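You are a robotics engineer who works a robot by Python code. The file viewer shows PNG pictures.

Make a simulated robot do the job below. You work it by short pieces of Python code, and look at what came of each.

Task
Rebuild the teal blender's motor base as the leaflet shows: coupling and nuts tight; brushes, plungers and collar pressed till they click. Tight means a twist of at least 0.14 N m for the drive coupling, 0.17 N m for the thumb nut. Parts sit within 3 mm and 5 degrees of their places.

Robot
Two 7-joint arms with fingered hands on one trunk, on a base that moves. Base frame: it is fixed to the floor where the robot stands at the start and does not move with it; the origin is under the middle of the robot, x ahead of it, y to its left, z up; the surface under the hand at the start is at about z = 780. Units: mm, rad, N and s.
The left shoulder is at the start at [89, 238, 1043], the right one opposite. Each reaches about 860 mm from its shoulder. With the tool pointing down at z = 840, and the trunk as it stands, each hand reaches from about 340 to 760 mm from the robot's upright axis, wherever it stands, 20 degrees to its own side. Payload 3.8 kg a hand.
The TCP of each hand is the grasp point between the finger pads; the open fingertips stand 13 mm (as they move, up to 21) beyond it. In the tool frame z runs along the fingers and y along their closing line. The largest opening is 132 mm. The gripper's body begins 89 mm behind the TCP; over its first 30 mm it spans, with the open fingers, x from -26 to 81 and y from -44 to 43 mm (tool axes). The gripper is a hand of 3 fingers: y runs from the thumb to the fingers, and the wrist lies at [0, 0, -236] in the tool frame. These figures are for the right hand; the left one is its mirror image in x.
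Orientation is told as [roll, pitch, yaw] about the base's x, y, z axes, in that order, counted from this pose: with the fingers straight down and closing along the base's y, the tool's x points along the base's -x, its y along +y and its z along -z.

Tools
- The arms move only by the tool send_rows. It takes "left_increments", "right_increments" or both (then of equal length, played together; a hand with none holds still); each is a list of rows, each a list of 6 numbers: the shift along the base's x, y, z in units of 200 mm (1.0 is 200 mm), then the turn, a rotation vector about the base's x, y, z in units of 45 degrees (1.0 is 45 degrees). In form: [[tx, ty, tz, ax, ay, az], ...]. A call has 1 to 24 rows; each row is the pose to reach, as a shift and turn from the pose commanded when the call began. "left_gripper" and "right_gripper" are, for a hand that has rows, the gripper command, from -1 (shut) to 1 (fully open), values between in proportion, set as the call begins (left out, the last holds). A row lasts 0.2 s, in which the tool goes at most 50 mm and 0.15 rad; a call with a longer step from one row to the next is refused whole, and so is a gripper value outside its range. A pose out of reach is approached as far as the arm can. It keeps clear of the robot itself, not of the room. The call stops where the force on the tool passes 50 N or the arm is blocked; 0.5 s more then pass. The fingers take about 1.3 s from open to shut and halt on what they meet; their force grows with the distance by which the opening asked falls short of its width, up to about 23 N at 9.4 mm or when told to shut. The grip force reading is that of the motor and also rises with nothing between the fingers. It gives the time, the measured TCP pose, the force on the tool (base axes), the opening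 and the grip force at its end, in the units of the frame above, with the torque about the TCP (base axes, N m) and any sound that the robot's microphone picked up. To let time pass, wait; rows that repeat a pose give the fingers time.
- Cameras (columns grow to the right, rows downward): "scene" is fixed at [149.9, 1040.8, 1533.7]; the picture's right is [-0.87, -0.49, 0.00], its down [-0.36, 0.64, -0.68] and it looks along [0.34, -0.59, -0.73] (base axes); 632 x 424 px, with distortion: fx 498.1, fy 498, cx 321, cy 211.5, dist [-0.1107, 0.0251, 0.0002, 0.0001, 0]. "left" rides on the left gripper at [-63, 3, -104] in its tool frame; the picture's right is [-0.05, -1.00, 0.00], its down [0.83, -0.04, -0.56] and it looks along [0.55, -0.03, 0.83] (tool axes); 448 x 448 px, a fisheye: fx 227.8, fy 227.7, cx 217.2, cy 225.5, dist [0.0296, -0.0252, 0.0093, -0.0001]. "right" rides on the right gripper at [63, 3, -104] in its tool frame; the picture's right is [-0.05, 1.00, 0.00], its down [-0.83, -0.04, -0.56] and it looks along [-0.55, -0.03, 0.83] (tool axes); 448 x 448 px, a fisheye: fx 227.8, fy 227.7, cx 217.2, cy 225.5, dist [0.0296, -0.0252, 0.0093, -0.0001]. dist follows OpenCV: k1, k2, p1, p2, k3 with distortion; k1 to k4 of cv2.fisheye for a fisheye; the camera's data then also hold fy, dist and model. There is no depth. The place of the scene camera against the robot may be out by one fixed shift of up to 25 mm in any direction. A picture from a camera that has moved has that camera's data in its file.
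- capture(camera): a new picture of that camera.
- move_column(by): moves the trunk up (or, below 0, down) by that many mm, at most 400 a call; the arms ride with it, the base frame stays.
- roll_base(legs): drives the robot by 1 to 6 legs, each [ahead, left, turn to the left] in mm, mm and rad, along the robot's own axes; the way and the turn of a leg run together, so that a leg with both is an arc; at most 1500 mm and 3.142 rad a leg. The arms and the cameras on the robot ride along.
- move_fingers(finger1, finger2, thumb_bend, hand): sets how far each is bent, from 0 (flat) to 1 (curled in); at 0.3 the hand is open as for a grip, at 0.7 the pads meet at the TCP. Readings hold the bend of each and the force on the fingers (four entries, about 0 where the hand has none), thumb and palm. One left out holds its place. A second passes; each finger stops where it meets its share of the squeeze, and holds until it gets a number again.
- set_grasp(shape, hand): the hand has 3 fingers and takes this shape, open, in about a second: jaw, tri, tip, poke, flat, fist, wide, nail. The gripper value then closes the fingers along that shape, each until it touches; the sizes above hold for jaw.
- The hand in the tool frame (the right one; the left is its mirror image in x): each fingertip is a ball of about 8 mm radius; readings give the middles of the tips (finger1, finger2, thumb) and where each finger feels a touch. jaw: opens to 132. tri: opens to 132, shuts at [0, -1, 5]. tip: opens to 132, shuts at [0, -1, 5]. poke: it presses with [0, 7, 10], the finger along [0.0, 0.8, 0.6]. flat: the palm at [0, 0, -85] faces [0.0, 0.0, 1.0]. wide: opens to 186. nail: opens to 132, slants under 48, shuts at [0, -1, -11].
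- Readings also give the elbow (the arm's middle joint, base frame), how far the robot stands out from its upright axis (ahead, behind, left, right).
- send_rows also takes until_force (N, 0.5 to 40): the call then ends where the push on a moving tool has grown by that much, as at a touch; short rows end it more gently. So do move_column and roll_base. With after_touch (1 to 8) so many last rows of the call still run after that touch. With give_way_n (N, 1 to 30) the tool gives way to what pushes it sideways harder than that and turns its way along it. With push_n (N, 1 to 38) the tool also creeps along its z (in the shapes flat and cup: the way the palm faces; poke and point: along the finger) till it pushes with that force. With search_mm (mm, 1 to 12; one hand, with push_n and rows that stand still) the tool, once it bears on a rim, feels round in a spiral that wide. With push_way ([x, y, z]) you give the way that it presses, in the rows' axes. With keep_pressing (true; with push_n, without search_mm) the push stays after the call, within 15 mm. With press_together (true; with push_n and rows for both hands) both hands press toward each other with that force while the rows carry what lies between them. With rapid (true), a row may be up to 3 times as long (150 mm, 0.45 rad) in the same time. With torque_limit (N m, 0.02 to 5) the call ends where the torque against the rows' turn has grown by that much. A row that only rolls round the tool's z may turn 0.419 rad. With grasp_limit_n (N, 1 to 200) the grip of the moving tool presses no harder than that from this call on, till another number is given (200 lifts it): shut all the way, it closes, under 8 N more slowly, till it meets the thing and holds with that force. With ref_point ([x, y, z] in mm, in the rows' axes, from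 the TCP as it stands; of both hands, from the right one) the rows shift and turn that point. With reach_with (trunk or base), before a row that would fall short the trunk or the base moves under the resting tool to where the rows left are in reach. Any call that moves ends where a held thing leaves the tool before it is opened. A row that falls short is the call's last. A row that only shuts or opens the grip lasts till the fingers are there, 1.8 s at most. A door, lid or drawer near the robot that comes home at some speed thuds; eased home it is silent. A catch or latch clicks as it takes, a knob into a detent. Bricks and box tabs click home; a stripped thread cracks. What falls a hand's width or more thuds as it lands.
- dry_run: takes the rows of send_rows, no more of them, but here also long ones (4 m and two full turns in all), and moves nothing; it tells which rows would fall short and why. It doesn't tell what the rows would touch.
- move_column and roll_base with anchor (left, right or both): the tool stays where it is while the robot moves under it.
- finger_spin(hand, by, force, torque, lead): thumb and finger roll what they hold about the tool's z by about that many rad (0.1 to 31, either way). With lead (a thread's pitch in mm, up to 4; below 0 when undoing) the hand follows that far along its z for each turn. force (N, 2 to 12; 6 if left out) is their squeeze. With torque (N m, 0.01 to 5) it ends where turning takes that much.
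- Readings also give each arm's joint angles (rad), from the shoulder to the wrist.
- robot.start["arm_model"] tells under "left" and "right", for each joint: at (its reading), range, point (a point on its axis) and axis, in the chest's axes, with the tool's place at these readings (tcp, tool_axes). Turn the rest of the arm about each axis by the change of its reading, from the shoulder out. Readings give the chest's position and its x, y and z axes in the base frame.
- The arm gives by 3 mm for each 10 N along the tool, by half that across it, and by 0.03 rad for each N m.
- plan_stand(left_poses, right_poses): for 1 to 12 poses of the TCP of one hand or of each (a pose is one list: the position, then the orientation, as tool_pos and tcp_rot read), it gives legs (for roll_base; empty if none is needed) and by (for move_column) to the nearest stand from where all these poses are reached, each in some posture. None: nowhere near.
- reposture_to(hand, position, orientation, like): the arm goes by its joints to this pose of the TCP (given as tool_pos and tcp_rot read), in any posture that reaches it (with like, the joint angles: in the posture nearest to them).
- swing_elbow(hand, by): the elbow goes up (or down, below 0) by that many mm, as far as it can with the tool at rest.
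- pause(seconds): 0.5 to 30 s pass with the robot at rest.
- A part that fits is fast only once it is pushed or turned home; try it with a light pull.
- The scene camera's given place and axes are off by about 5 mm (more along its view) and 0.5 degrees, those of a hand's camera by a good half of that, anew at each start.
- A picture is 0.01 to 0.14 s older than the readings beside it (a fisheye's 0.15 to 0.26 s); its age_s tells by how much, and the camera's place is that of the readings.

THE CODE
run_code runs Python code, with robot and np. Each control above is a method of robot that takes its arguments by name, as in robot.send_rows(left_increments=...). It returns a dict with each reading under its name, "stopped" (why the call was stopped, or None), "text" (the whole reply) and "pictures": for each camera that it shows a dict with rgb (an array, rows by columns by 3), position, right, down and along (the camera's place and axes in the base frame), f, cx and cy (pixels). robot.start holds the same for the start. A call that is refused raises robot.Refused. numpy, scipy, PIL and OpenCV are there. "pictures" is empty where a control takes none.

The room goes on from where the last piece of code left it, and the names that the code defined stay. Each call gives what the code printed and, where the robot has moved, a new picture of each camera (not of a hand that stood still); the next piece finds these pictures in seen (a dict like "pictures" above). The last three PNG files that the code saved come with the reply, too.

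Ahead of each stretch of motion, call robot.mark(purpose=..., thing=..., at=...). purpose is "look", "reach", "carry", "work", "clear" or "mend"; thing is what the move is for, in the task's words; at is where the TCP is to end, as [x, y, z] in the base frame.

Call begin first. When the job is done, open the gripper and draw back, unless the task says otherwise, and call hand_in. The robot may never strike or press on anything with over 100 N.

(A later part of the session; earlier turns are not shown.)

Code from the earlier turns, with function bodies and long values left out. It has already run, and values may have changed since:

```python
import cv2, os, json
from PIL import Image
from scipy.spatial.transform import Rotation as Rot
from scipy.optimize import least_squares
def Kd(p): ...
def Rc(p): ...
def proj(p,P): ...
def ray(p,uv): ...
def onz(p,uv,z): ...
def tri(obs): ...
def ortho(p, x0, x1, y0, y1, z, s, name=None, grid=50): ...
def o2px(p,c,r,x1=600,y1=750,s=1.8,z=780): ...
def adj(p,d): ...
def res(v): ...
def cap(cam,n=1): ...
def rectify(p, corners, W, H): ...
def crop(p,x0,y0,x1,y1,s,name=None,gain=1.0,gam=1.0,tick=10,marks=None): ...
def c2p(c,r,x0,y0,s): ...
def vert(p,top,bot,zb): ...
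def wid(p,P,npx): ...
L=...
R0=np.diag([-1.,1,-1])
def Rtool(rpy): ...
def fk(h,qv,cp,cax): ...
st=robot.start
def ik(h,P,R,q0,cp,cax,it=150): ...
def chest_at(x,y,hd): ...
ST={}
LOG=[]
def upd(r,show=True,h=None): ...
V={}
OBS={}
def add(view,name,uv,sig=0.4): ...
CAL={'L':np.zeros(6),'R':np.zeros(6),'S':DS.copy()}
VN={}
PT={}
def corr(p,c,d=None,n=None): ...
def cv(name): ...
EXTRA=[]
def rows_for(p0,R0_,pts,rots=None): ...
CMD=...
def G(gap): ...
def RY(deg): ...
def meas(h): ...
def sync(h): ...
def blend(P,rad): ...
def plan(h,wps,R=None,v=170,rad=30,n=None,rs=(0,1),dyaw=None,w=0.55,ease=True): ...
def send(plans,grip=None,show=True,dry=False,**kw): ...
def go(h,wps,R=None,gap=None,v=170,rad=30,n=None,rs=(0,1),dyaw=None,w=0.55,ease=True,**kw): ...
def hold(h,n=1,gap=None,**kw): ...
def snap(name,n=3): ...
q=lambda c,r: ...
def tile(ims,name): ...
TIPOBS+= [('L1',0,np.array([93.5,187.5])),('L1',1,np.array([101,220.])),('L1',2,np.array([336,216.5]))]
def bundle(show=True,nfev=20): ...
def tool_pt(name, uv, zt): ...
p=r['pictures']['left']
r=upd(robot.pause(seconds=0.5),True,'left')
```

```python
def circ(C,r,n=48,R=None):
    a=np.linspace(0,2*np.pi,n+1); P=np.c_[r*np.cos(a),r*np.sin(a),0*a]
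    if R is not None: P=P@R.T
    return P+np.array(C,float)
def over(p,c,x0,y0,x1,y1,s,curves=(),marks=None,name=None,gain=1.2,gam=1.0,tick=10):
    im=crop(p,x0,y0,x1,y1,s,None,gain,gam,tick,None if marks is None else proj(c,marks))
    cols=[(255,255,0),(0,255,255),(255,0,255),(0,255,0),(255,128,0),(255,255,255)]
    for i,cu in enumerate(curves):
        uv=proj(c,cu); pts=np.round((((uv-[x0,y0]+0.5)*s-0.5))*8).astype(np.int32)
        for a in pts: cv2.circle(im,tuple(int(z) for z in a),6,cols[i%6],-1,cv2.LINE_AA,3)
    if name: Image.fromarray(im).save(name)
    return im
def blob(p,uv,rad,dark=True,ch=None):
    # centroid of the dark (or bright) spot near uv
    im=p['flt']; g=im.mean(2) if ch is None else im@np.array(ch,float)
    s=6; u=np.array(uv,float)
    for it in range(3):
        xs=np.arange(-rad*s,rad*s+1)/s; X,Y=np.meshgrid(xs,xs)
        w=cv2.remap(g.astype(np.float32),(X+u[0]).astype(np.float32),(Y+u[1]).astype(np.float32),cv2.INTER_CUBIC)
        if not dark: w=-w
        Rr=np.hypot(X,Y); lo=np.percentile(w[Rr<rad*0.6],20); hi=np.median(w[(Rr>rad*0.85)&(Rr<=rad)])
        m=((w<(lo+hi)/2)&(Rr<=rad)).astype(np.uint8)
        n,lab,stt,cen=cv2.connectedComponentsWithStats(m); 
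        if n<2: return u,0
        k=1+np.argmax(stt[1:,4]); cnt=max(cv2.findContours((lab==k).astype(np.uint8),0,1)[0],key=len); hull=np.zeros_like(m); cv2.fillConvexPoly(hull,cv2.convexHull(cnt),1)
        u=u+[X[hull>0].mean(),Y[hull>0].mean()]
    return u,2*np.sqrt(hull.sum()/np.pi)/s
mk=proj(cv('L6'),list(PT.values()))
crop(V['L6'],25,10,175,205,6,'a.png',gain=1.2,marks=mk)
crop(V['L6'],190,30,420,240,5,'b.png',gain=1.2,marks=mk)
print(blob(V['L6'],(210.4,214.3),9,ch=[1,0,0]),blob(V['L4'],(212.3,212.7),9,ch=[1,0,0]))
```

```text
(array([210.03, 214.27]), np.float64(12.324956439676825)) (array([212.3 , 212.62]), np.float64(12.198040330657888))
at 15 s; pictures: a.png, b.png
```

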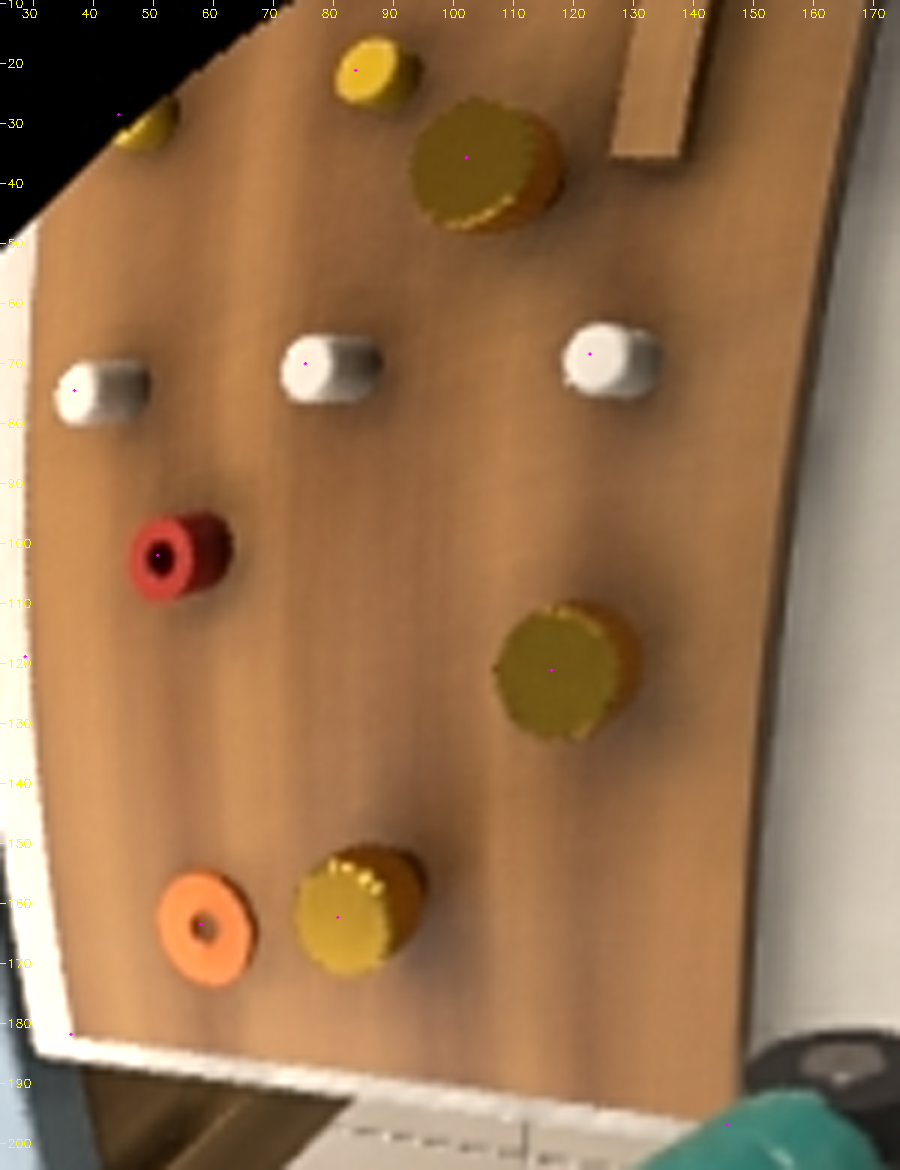

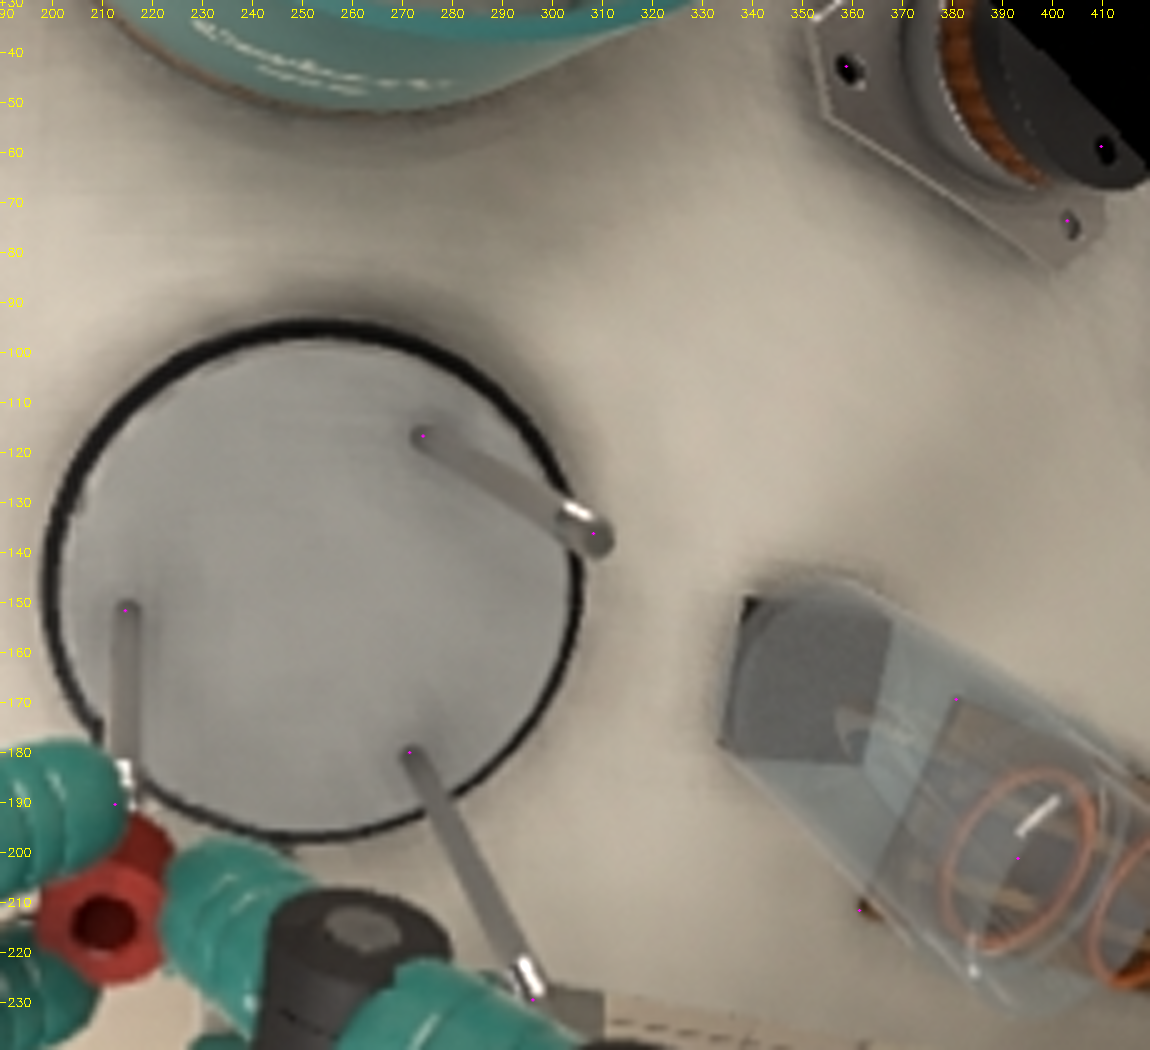

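```python
q=lambda c,r:c2p(c,r,25,10,6)
for k,uv in dict(yel1=(364,72),nut1=(473,163),wh3=(77,394),wh2=(307,369),wh1=(595,358),red2=(161,558),nut2=(556,673),wash=(205,928),nut3=(342,917)).items(): add('L6',k,q(*uv),0.4)
q=lambda c,r:c2p(c,r,190,30,5)
for k,uv in dict(Ab=(424,437),At=(597,539),Bb=(127,612),Cb=(411,755),mh3=(849,69),mh2=(1071,225),bh2=(1105,149)).items(): add('L6',k,q(*uv),0.5)
add('L6','Bt',(214.1,191.3),0.9)
PRI={'L2':np.array([0.8,0.8,4.0])}
def bundle(show=True,nfev=20):
    names=[k for k in OBS if len(OBS[k])>=2]
    views=sorted({v for k in names for v in OBS[k]}); hv=[v for v in views if v[0]!='S']
    X0=np.array([PT[k] if k in PT else tri([(cv(v),OBS[k][v][0]) for v in OBS[k]])[0] for k in names])
    idx={k:i for i,k in enumerate(names)}
    byv={v:([idx[k] for k in names if v in OBS[k]],np.array([OBS[k][v][0] for k in names if v in OBS[k]]),np.array([OBS[k][v][1] for k in names if v in OBS[k]])) for v in views}
    nv=len(hv)
    def unpack(x): return dict(L=x[0:6],R=x[6:12],S=x[12:18]),{v:x[18+6*i:24+6*i] for i,v in enumerate(hv)},x[18+6*nv:].reshape(-1,3)
    def res(x):
        C,N,X=unpack(x); r=[]
        for v in views:
            i,uv,sg=byv[v]; r.append(((proj(corr(V[v],v[0],C[v[0]],N.get(v)),X[i])-uv)/sg[:,None]).ravel())
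        for v,i,uv in TIPOBS:
            r.append((proj(toolcam(v[0],C[v[0]]),V[v]['tips'][i])[0]-uv)/1.3)
        for c in'LR': r+= [C[c][:3]/np.array([2,2,4.]),C[c][3:]/0.004]
        r+=[C['S'][:3]/15,C['S'][3:]/0.006]
        for v in hv: r+=[N[v][:3]/PRI.get(v,0.8),N[v][3:]/0.0015]
        P={k:X[i] for k,i in idx.items()}
        for f in EXTRA: r.append(np.atleast_1d(f(P)))
        return np.concatenate(r)
    x0=np.r_[CAL['L'],CAL['R'],CAL['S'],np.concatenate([VN.get(v,np.zeros(6)) for v in hv]),X0.ravel()]
    sol=least_squares(res,x0,x_scale=np.r_[np.tile([1,1,1,.002,.002,.002],3+nv),np.ones(X0.size)],loss='soft_l1',f_scale=2,max_nfev=nfev)
    C,N,X=unpack(sol.x); CAL.update({k:v.copy() for k,v in C.items()}); VN.update({k:v.copy() for k,v in N.items()}); PT.update({k:X[i].copy() for k,i in idx.items()})
    for c in C: print(c,C[c][:3],np.degrees(C[c][3:]))
    print('rms',np.sqrt(np.mean(sol.fun**2)))
    if show:
        for k in names:
            if show is True or k in show: print(k,PT[k],{v:np.round(proj(cv(v),PT[k])[0]-OBS[k][v][0],1).tolist() for v in OBS[k]})
# nominal mount of each hand camera in its tool frame, averaged over the views
def mount(c,views):
    ps=[(V[v]['position']-V[v]['tp'])@V[v]['tR'] for v in views]
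    Rm=Rot.from_matrix([Rc(V[v])@V[v]['tR'] for v in views]).mean().as_matrix()
    q=dict(V[views[0]]); q.update(position=np.mean(ps,0),right=Rm[0],down=Rm[1],along=Rm[2]); return q
V['R0']=dict(V['R0'],tp=np.array(st['right_tool_pos']),tR=Rtool(st['right_tcp_rot'])); V['L0']=dict(V['L0'],tp=np.array(st['left_tool_pos']),tR=Rtool(st['left_tcp_rot']))
MNT={'L':mount('L',['L0','L1','L2','L3','L4','L5','L6']),'R':mount('R',['R0','R2'])}
print(MNT['L']['position'],MNT['R']['position'],Rc(MNT['L']))
MNT['L']['position']=np.array([-62.5,3.0,-104.3]); MNT['R']['position']=np.array([62.5,3.0,-104.3])
def toolcam(c,d=None): return corr(MNT[c],c,d)
bundle(['Ab','At','Bb','Bt','Cb','Ct','red2','wash','mh2','mh3','bh2']); print({k:v[:3] for k,v in VN.items()})
def tpt(c,uv,zt):
    k=toolcam(c); d=ray(k,uv); return k['position']+d*((zt-k['position'][2])/d[:,2])[:,None]
def truepose(name):
    # tool pose from the fitted camera pose
    c=cv(name); k=toolcam(name[0]); R=Rc(c).T@Rc(k); return c['position']-R@k['position'],R
P,R=truepose('L6'); print(P,CMD['left'][0],Rot.from_matrix(R@R0.T).as_euler('xyz'))
print('rod in tool',(PT['Bt']-P)@R,'bore',[tpt('L',(210.03,214.27),z) for z in(0,1,2)],tpt('L',(212.3,212.6),0.3))
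```

```text
[ -61.62    2.85 -104.58] [  62.35    3.47 -105.34] [[-0.05 -1.    0.  ]
 [ 0.83 -0.04 -0.56]
 [ 0.55 -0.03  0.83]]
L [-0.5   0.19 -3.94] [-0.18 -0.1  -0.3 ]
R [ 0.99 -0.97 -3.84] [ 0.05  0.09 -0.01]
S [ 0.35  0.36 20.63] [-0.16 -0.07  0.31]
rms 0.44724452222465977
Ab [458.47 504.38 800.07] {'L0': [0.0, 0.1], 'R0': [-0.0, 0.1], 'S0': [-0.7, 0.5], 'L1': [0.1, 0.2], 'R1': [0.1, 0.1], 'L6': [0.2, 0.2]}
Bb [416.25 561.95 800.84] {'L0': [-0.3, 0.2], 'R0': [0.3, -0.1], 'S0': [-0.6, -0.4], 'L1': [0.2, 0.1], 'R1': [-0.2, -0.2], 'L3': [-0.8, -0.5], 'L6': [0.2, 0.2]}
Cb [388.07 496.84 799.8 ] {'L0': [-0.2, 0.1], 'R0': [0.0, -0.1], 'S0': [-0.2, 0.0], 'L1': [-0.3, 0.2], 'R1': [0.1, 0.2], 'L6': [0.1, -0.0]}
At [458.34 504.35 896.53] {'L0': [0.5, 0.1], 'S0': [0.2, -0.7], 'L1': [0.1, -0.1], 'R1': [0.2, -0.1], 'L6': [-0.1, -0.1]}
Bt [416.11 561.84 896.78] {'L0': [0.5, -0.1], 'S0': [0.3, -1.4], 'L1': [-0.1, 0.0], 'R1': [-0.0, 0.2], 'L6': [-0.6, -0.1]}
Ct [388.03 497.05 896.46] {'L0': [0.2, -0.3], 'S0': [1.2, -1.5], 'L1': [0.0, -0.3], 'R1': [-0.0, -0.4]}
red2 [481.52 746.12 808.34] {'S0': [-0.0, 0.1], 'L1': [-0.1, -0.0], 'L2': [0.3, -0.0], 'L3': [-0.1, -0.0], 'L6': [-0.0, 0.1]}
wash [403.37 758.51 797.44] {'S0': [0.1, 0.2], 'L1': [0.0, -0.1], 'L2': [0.1, 0.2], 'L3': [0.0, -0.1], 'L6': [-0.1, -0.2]}
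mh2 [547.82 347.32 795.94] {'R1': [0.0, 0.0], 'S0': [0.1, -0.1], 'L6': [-0.1, -0.1]}
mh3 [561.99 416.76 794.99] {'R1': [-0.0, -0.2], 'S0': [-0.1, -0.1], 'L6': [-0.0, 0.0]}
bh2 [558.49 371.32 830.62] {'R1': [-0.0, 0.8], 'S0': [0.2, 0.1], 'L6': [-0.1, 0.1]}
{'L0': array([-0.75, -0.11,  0.01]), 'L1': array([ 0.68,  0.12, -0.06]), 'R0': array([-0.02,  0.02,  0.04]), 'R1': array([-0.17,  0.15, -0.01]), 'L2': array([-1.05, -0.89,  0.92]), 'L3': array([ 0.73,  0.16, -0.11]), 'L6': array([0.49, 0.46, 0.25])}
[416.44 558.64 926.32] [417.6 557.4 926. ] [-0. -0.  0.]
rod in tool [ 0.34  3.22 29.54] bore [array([[0.53, 4.58, 0.  ]]), array([[1.14, 4.58, 1.  ]]), array([[1.74, 4.59, 2.  ]])] [[-0.43  3.37  0.3 ]]
at 15 s; pictures: none, as the robot has not moved
```

```python
xy=CMD['left'][0][:2]+[0.3,-1.2]
r=go('left',[[*xy,918],[*xy,897]],n=7,ease=False,rad=3,until_force=3)
if not r['stopped']:
    r=go('left',[[*xy,822]],v=110)
print(r['text'][-200:])
```

```text
t=16.8 stop=None
 left: p=[418.4, 557.2, 897.3] rot=[-0.001, -0.001, -0.001] F=[0.6, 1.1, 0.4] M=[0.02, 0.04, 0.0] gap=4.5 gf=6.5 ff=[4.3, 4.7, 0.0, 0.0, 5.9, 0.0]
 extra: {'left_touch': [[-5.4, 5.9, 5.0], [6.9, 6.2, 4.8], [-0.3, -4.3, 4.3]], "left joints allow a turn about the tool's z of": [2.967, -3.142]}
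t=18.2 stop=None
 left: p=[417.7, 557.4, 821.4] rot=[-0.001, 0.001, 0.001] F=[0.8, 1.5, 0.2] M=[0.0, 0.02, -0.03] gap=4.4 gf=6.5 ff=[4.6, 5.0, 0.0, 0.0, 6.0, 0.1]
 extra: {'left_touch': [[-5.8, 6.3, 4.8], [7.5, 6.7, 4.7], [-0.4, -4.6, 4.3]], "left joints allow a turn about the tool's z of": [2.793, -2.967]}
y, heading: [43.3, 381.7, -0.001]
stands out: [465.0, 280.0, 535.0, 327.0]
chest position: [86.1, 380.0, 1048.8]
chest axes: [[0.874, -0.0008, -0.486], [0.0008, 1.0, -0.0001], [0.486, -0.0003, 0.874]]
at 18 s; pictures: scene, left
```

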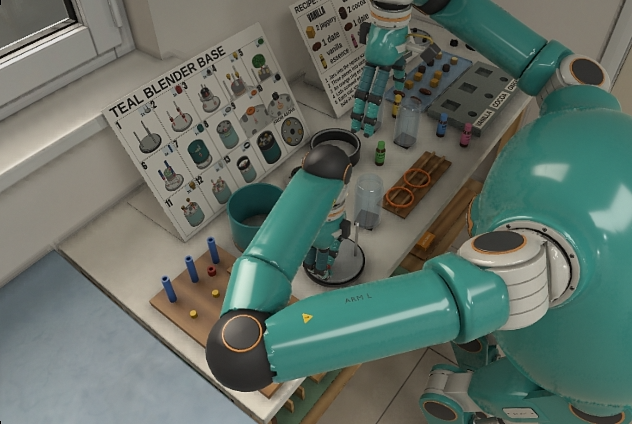

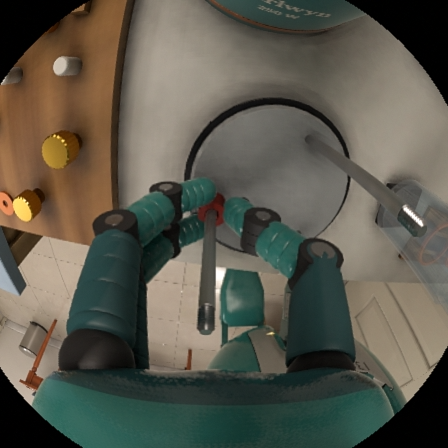

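```python
CMD['left'][0]+=np.array([-0.8,1.1,-0.4])
def settle(h='left'): return upd(robot.pause(seconds=0.5),False)
def brief(h='left'):
    print(' ',h,ST[h+'_tool_pos'],'cmd',CMD[h][0],'F',ST[h+'_wrist_force'],'gap',ST[h+'_finger_gap'],'ff',ST[h+'_finger forces'],'stop',ST['stopped'],'t',ST['time_s'])
robot.mark(purpose='clear',thing='red spacer',at=[*CMD['left'][0][:2],930])
hold('left',1,gap=26,show=False); brief()
c=CMD['left'][0]; T=np.array([PT['red2'][0],PT['red2'][1]-3.3,809.5])
robot.mark(purpose='reach',thing='red spacer',at=T.tolist())
go('left',[[c[0],c[1],940],[T[0],T[1],905],T],rad=[24,60],show=False,v=190); brief()
r=hold('left',1,gap=0,grasp_limit_n=8,show=False); brief(); print(r.get('left_touch'))
```

```text
left [417.8, 557.3, 821.7] cmd [417.1 557.3 821.6] F [0.0, -0.2, 0.3] gap 25.1 ff [0.0, 0.0, 0.1, 0.0, 0.0, 0.0] stop None t 19.3
  left [481.7, 742.3, 810.4] cmd [481.52 742.82 809.5 ] F [-0.1, 0.1, 0.9] gap 25.4 ff [0.1, 0.0, 0.1, 0.0, 0.0, 0.0] stop None t 22.6
  left [481.6, 742.8, 810.7] cmd [481.52 742.82 809.5 ] F [0.1, 0.0, -0.5] gap 5.2 ff [4.2, 4.0, 0.0, 0.0, 7.6, 0.0] stop None t 24.0
[[-7.1, 8.1, 5.4], [7.0, 6.9, 4.3], [0.7, -2.7, 4.2]]
at 24 s; pictures: scene, left
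```

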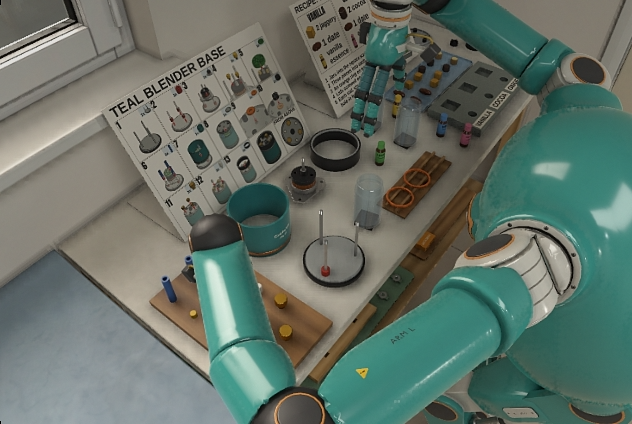

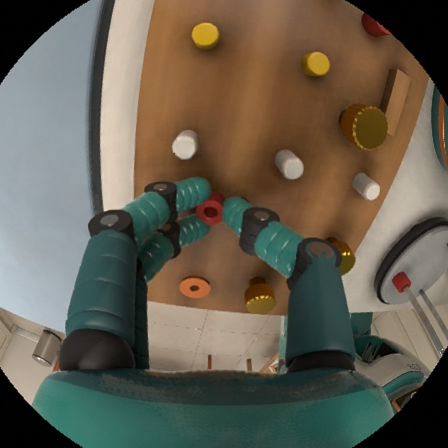

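```python
snap('L7',2)
c=CMD['left'][0]; T=np.array([PT['At'][0]+0.3,PT['At'][1]-4.0,928])
robot.mark(purpose='carry',thing='red spacer',at=[T[0],T[1],822])
go('left',[[c[0],c[1],932],T],rad=85,show=False,v=180); settle(); brief()
snap('L8')
def relook(name,lm,x0=165,y0=120,x1=290,y1=240,s=8,extra=(),fn='a.png'):
    return over(V[name],cv(name),x0,y0,x1,y1,s,curves=extra,marks=[PT[k] for k in lm],name=fn)
relook('L8',['At','Ab','Bt','Bb','Ct','Cb'],110,120,290,260,6)
print(blob(V['L7'],(211,212),9,ch=[1,0,0]),blob(V['L8'],(211,212),9,ch=[1,0,0]))
```

```text
left [459.4, 499.6, 928.2] cmd [458.64 500.35 928.  ] F [0.0, -0.4, 0.4] gap 5.2 ff [4.6, 4.5, 0.1, 0.1, 7.9, 0.0] stop None t 27.5
(array([210.01, 211.66]), np.float64(12.476118560829471)) (array([209.15, 211.99]), np.float64(12.062461844545824))
at 28 s; pictures: scene, left, a.png
```

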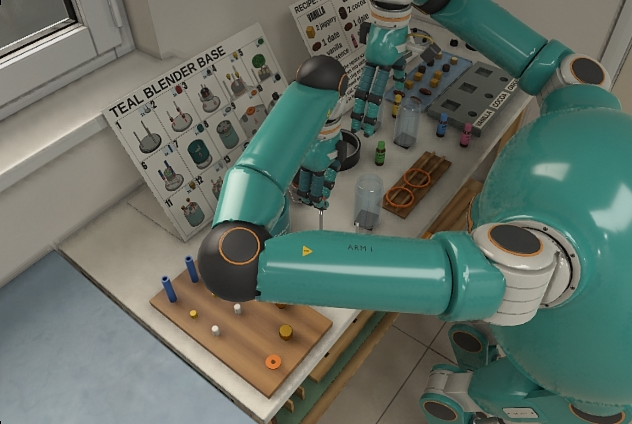

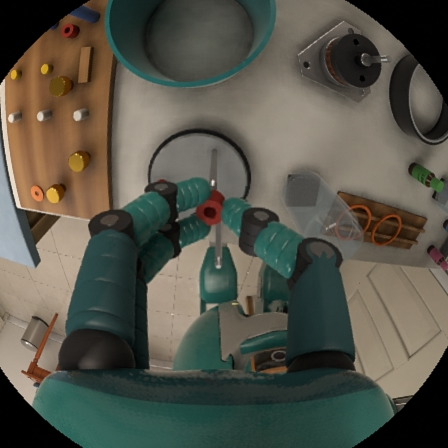

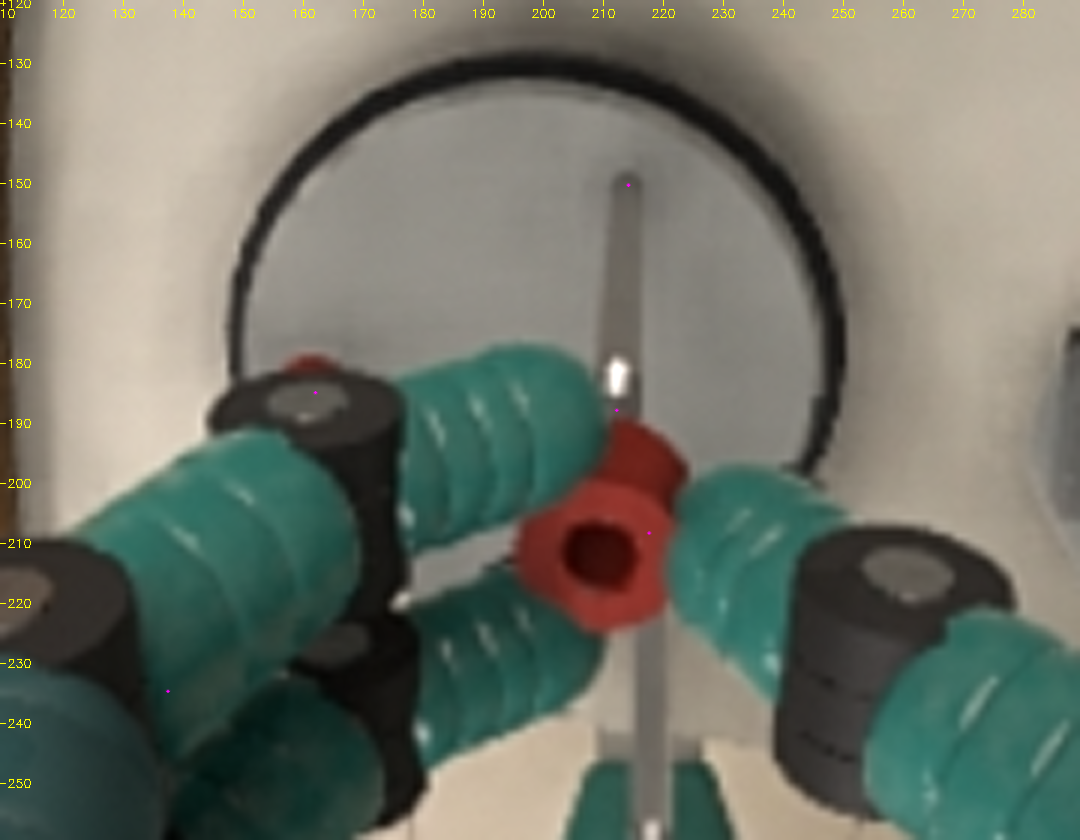

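```python
p=V['L8']
print('top',tpt('L',(209.15,212.0),2.2),'bottom',tpt('L',(212.0,200.6),16.3),'rod top',tpt('L',(212.8,188.2),31.5),'rod foot',tpt('L',(213.6,150.6),127.8))
k=toolcam('L')
tile([over(p,k,190,175,240,230,12,curves=[circ([0.5,5.1,2.2],7.2),circ([0.3,3.7,16.3],7.2),circ([0.5,5.1,2.2],3.4)]),over(V['L7'],k,190,175,240,230,12,curves=[circ([0.3,4.6,2.2],7.2),circ([0.3,4.6,16.3],7.2)])],'a.png')
crop(p,285,10,410,115,8,'b.png',gain=1.3,marks=proj(cv('L8'),list(PT.values())))
```

```text
top [[0.41 5.14 2.2 ]] bottom [[ 0.52  3.89 16.3 ]] rod top [[-0.92  3.8  31.5 ]] rod foot [[ -0.78   5.12 127.8 ]]
at 28 s; pictures: a.png, b.png
```

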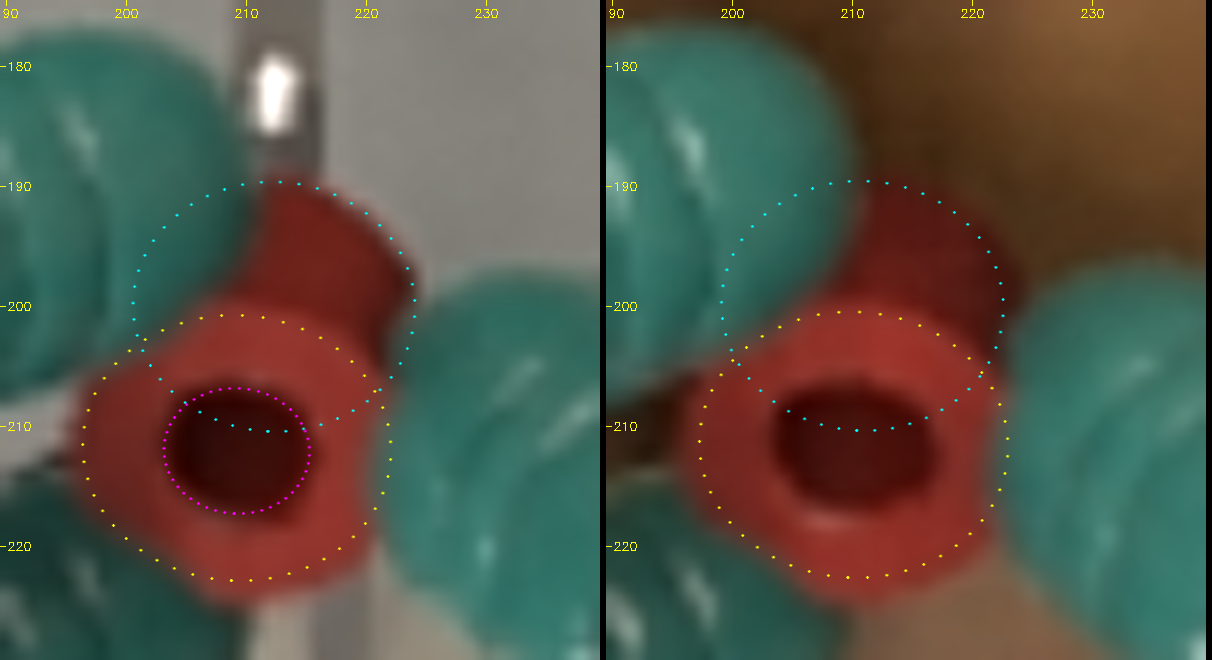

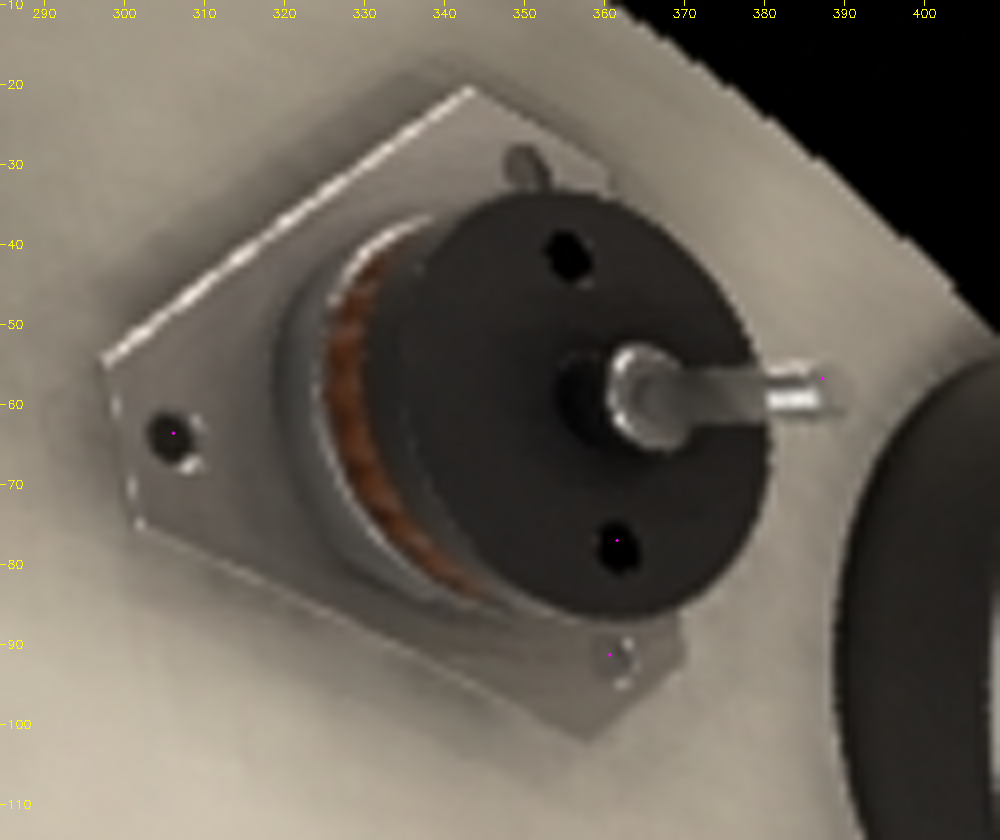

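```python
q=lambda c,r:c2p(c,r,285,10,8)
for k,uv in dict(mh3=(173,438),mh2=(617,662),mh1=(526,168),bh2=(619,547),bh1=(568,255)).items(): add('L8',k,q(*uv),0.5)
add('L8','Ab',(213.6,150.6),0.5)
q=lambda c,r:c2p(c,r,220,120,7)
add('S0','mh1',q(489,402),0.5); add('S0','bh1',q(525,369),0.4)
xy=CMD['left'][0][:2]+[1.1,-0.3]
r=go('left',[[*xy,921],[*xy,899]],n=7,ease=False,rad=3,until_force=3,show=False); brief()
if not r['stopped']:
    r=go('left',[[*xy,823]],v=110,show=False); brief()
    if not r['stopped']:
        robot.mark(purpose='clear',thing='red spacer',at=[*xy,930])
        hold('left',1,gap=26,show=False); brief()
        snap('L9',2)
        over(V['L9'],cv('L9'),0,0,448,448,2,marks=list(PT.values()),name='a.png',tick=50)
```

```text
left [459.4, 500.5, 899.4] cmd [459.74 500.05 899.  ] F [-0.2, 0.5, 0.5] gap 4.6 ff [4.4, 4.5, 0.0, 0.0, 7.5, 0.0] stop None t 29.3
  left [459.2, 499.1, 823.3] cmd [459.74 500.05 823.  ] F [-0.4, -0.2, -0.6] gap 4.5 ff [4.7, 4.8, 0.0, 0.1, 7.6, 0.0] stop None t 30.8
  left [459.3, 499.1, 823.3] cmd [459.74 500.05 823.  ] F [-0.7, 0.0, -0.4] gap 24.0 ff [0.1, 0.1, 0.0, 0.0, 0.0, 0.1] stop None t 31.9
at 32 s; pictures: scene, left, a.png
```

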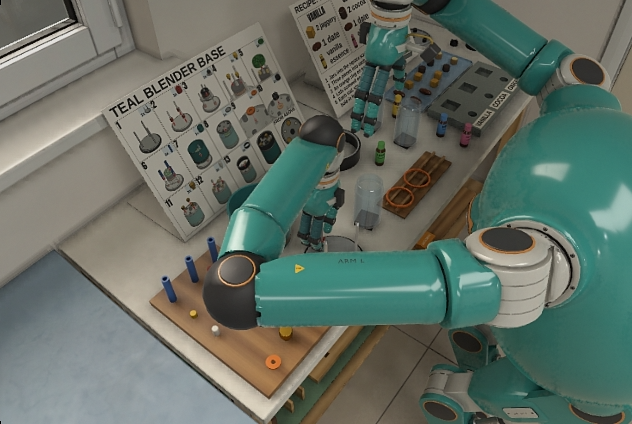

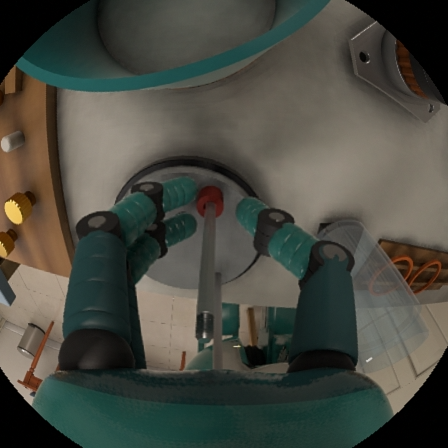

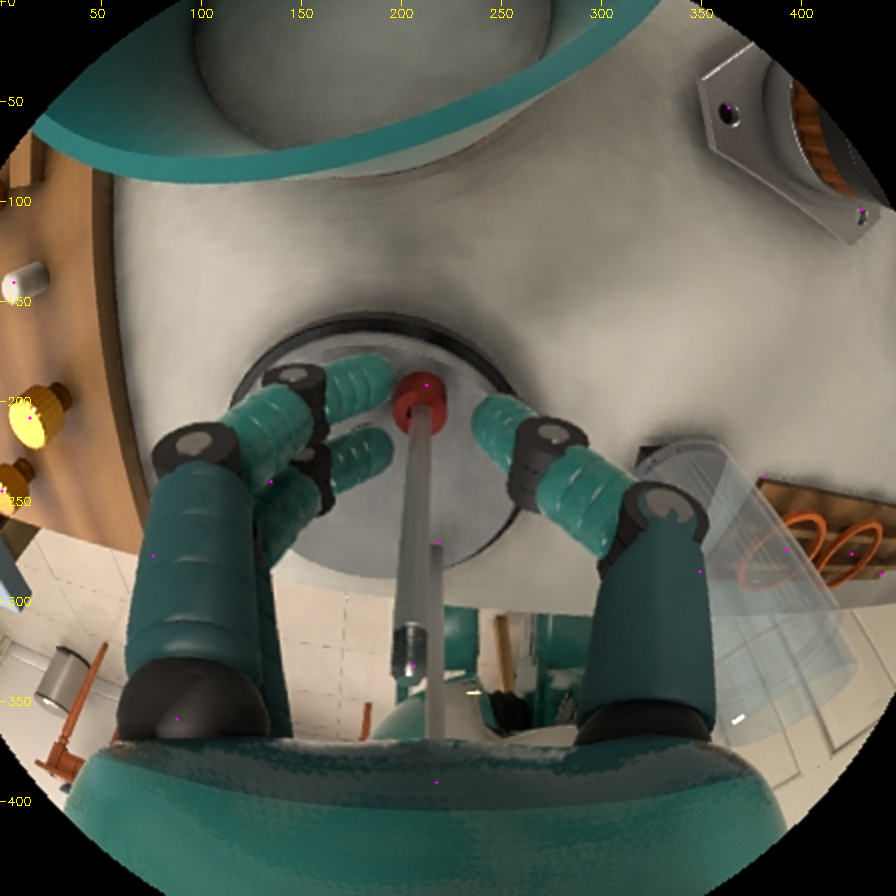

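```python
crop(V['L8'],0,0,125,125,8,'a.png',gain=1.3,marks=proj(cv('L8'),list(PT.values())))
crop(V['R2'],340,140,430,230,10,'b.png',gain=1.3,marks=proj(cv('R2'),list(PT.values())))
for k,z in dict(red1=808.3,blue1=857,blue2=857,blue3=857).items(): print(k,onz(cv('S0'),OBS[k]['S0'][0],z))
for k in('blue1','blue2','blue3','red1'):
    t,b,w=L[k]; print(k,vert(cv('S0'),c2p(*t,150,225,8),c2p(*b,150,225,8),794.3))
print(onz(cv('S0'),[c2p(*a,150,225,8) for a in[(615,360),(648,333),(775,410),(740,438)]],801))
```

```text
red1 [[602.84 665.26 808.3 ]]
blue1 [[615.28 637.8  857.  ]]
blue2 [[622.47 692.41 857.  ]]
blue3 [[629.46 747.13 857.  ]]
blue1 (array([615.09, 638.32, 794.3 ]), array([614.92, 638.12, 857.55]))
blue2 (array([621.63, 693.07, 794.3 ]), array([621.61, 693.04, 858.27]))
blue3 (array([628.79, 747.37, 794.3 ]), array([628.86, 747.49, 857.86]))
red1 (array([603.66, 664.89, 794.3 ]), array([603.5 , 664.71, 807.2 ]))
[[580.06 648.41 801.  ]
 [578.07 638.14 801.  ]
 [539.09 641.18 801.  ]
 [541.48 651.72 801.  ]]
at 32 s; pictures: a.png, b.png
```

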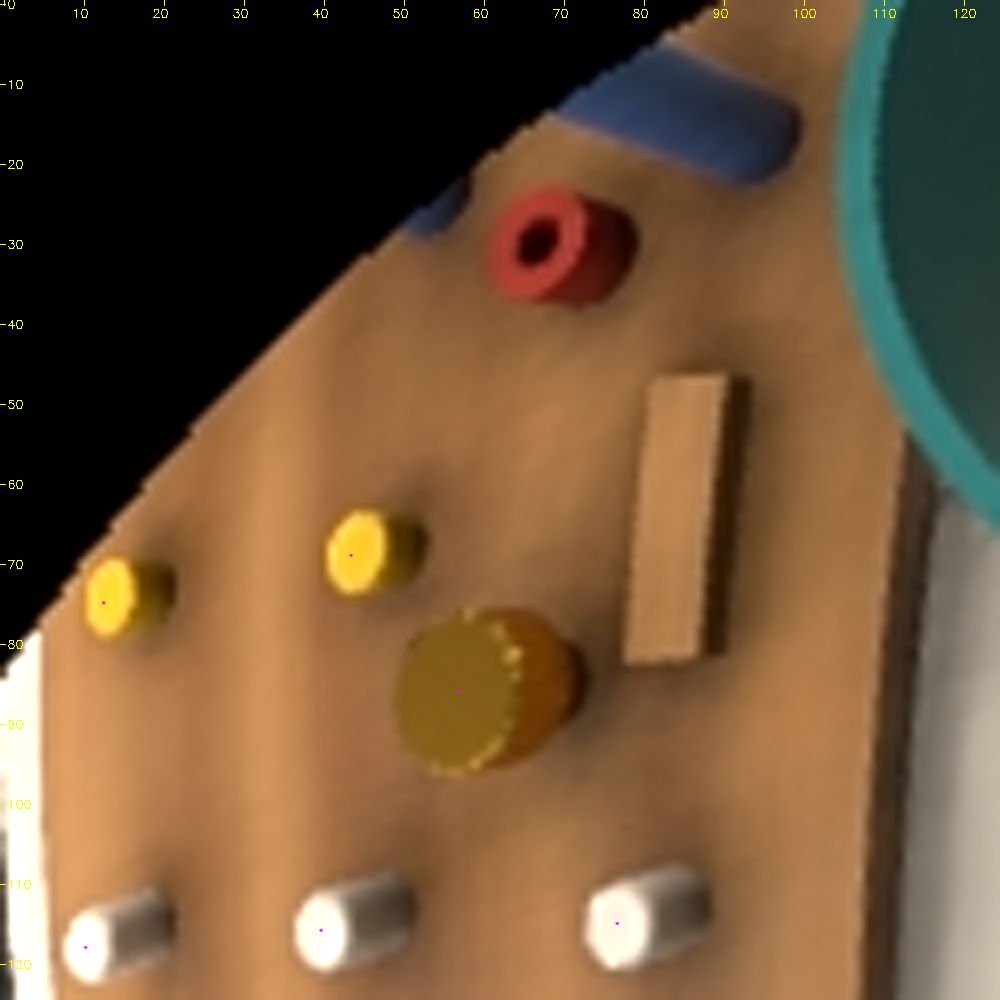

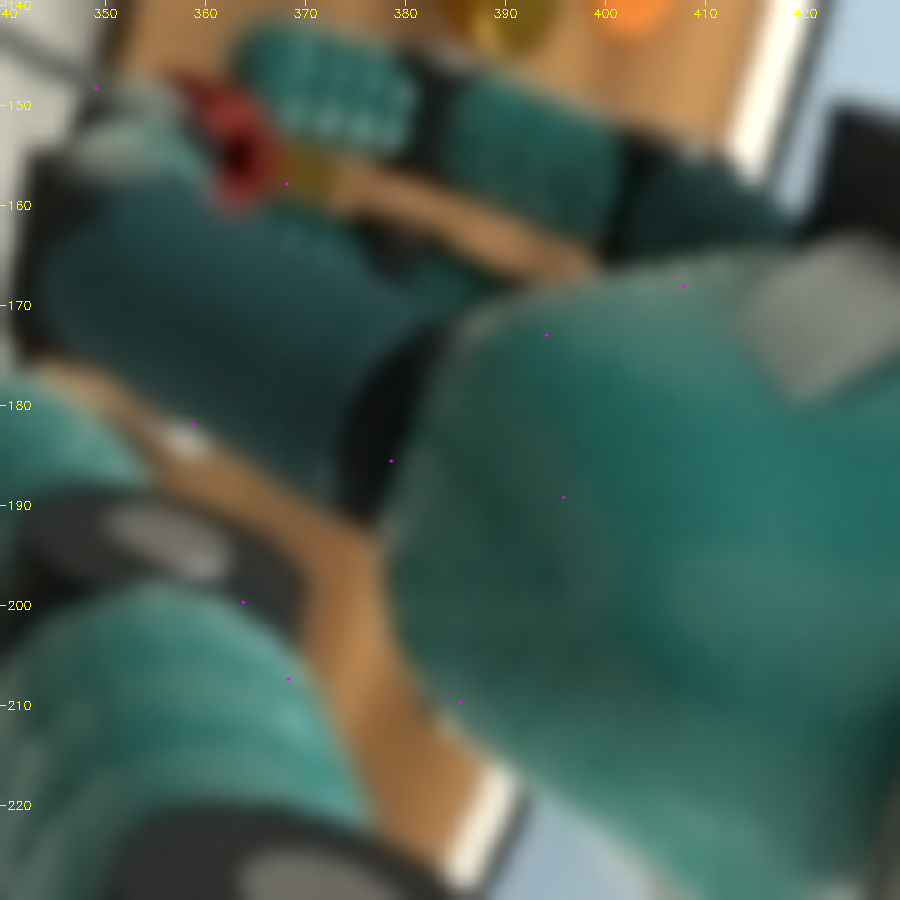

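```python
add('L8','red1',c2p(538,242,0,0,8),0.4)
PT['red1']=np.array([603.0,665.2,808.3]); print(onz(cv('L8'),OBS['red1']['L8'][0],808.3))
def tcp_for(obj,yaw,off): return np.array(obj[:2])-(RY(yaw)@np.array([off[0],off[1],0]))[:2]
c=CMD['left'][0]; T=np.r_[tcp_for(PT['red1'],80,(0,3.3)),809.3]
robot.mark(purpose='reach',thing='red spacer',at=T.tolist())
go('left',[[c[0],c[1],942],[T[0],T[1],925],[T[0],T[1],835]],R=RY(80),rs=(0.3,0.8),rad=[24,45],show=False,v=180,w=0.9,gap=24); settle(); brief()
snap('L10'); over(V['L10'],cv('L10'),0,0,448,330,3,marks=list(PT.values())+[[615.1,638.2,857.8],[621.8,692.8,857.8],[629,747.3,857.8]],name='a.png',tick=20)
```

```text
[[602.93 664.17 808.3 ]]
Traceback (most recent call last):
  File "code35", line 7, in <module>
    go('left',[[c[0],c[1],942],[T[0],T[1],925],[T[0],T[1],835]],R=RY(80),rs=(0.3,0.8),rad=[24,45],show=False,v=180,w=0.9,gap=24); settle(); brief()
    ~~^^^^^^^^^^^^^^^^^^^^^^^^^^^^^^^^^^^^^^^^^^^^^^^^^^^^^^^^^^^^^^^^^^^^^^^^^^^^^^^^^^^^^^^^^^^^^^^^^^^^^^^^^^^^^^^^^^^^^^^^^^
  File "code13", line 57, in go
    return send({h:plan(h,wps,R,v,rad,n,rs,dyaw,w,ease)},None if gap is None else {h:G(gap)},**kw)
  File "code13", line 46, in send
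    r=robot.send_rows(**a,**kw); upd(r,False); LOG.append({k:v for k,v in r.items() if k!='pictures'})
Refused: row 9 steps farther than a row can; nothing moved
at 32 s; pictures: scene
```

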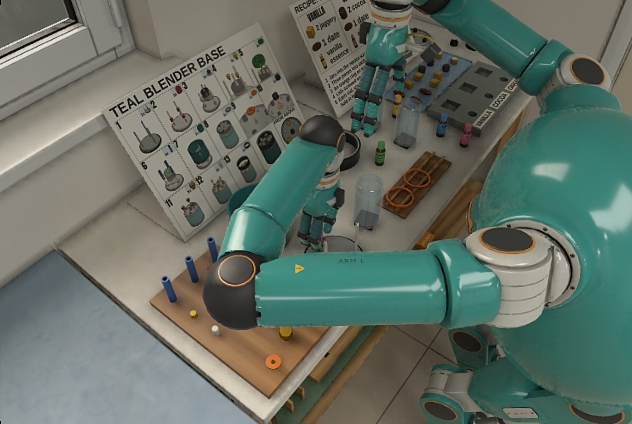

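```python
PT['red1']=np.array([603.0,664.7,808.3]); T=np.r_[tcp_for(PT['red1'],80,(0,3.3)),809.3]
go('left',[[c[0],c[1],942],[T[0],T[1],925],[T[0],T[1],835]],R=RY(80),rs=(0.2,0.85),rad=[24,45],show=False,v=180,w=0.72,gap=24); settle(); brief()
snap('L10'); over(V['L10'],cv('L10'),0,0,448,330,3,marks=list(PT.values())+[[615.1,638.2,857.8],[621.8,692.8,857.8],[629,747.3,857.8]],name='a.png',tick=20)
```

```text
left [606.2, 662.9, 834.9] cmd [606.25 664.13 835.  ] F [-0.4, 0.4, -0.1] gap 23.6 ff [0.0, 0.1, 0.0, 0.1, 0.1, 0.1] stop None t 36.8
at 37 s; pictures: scene, left, a.png
```

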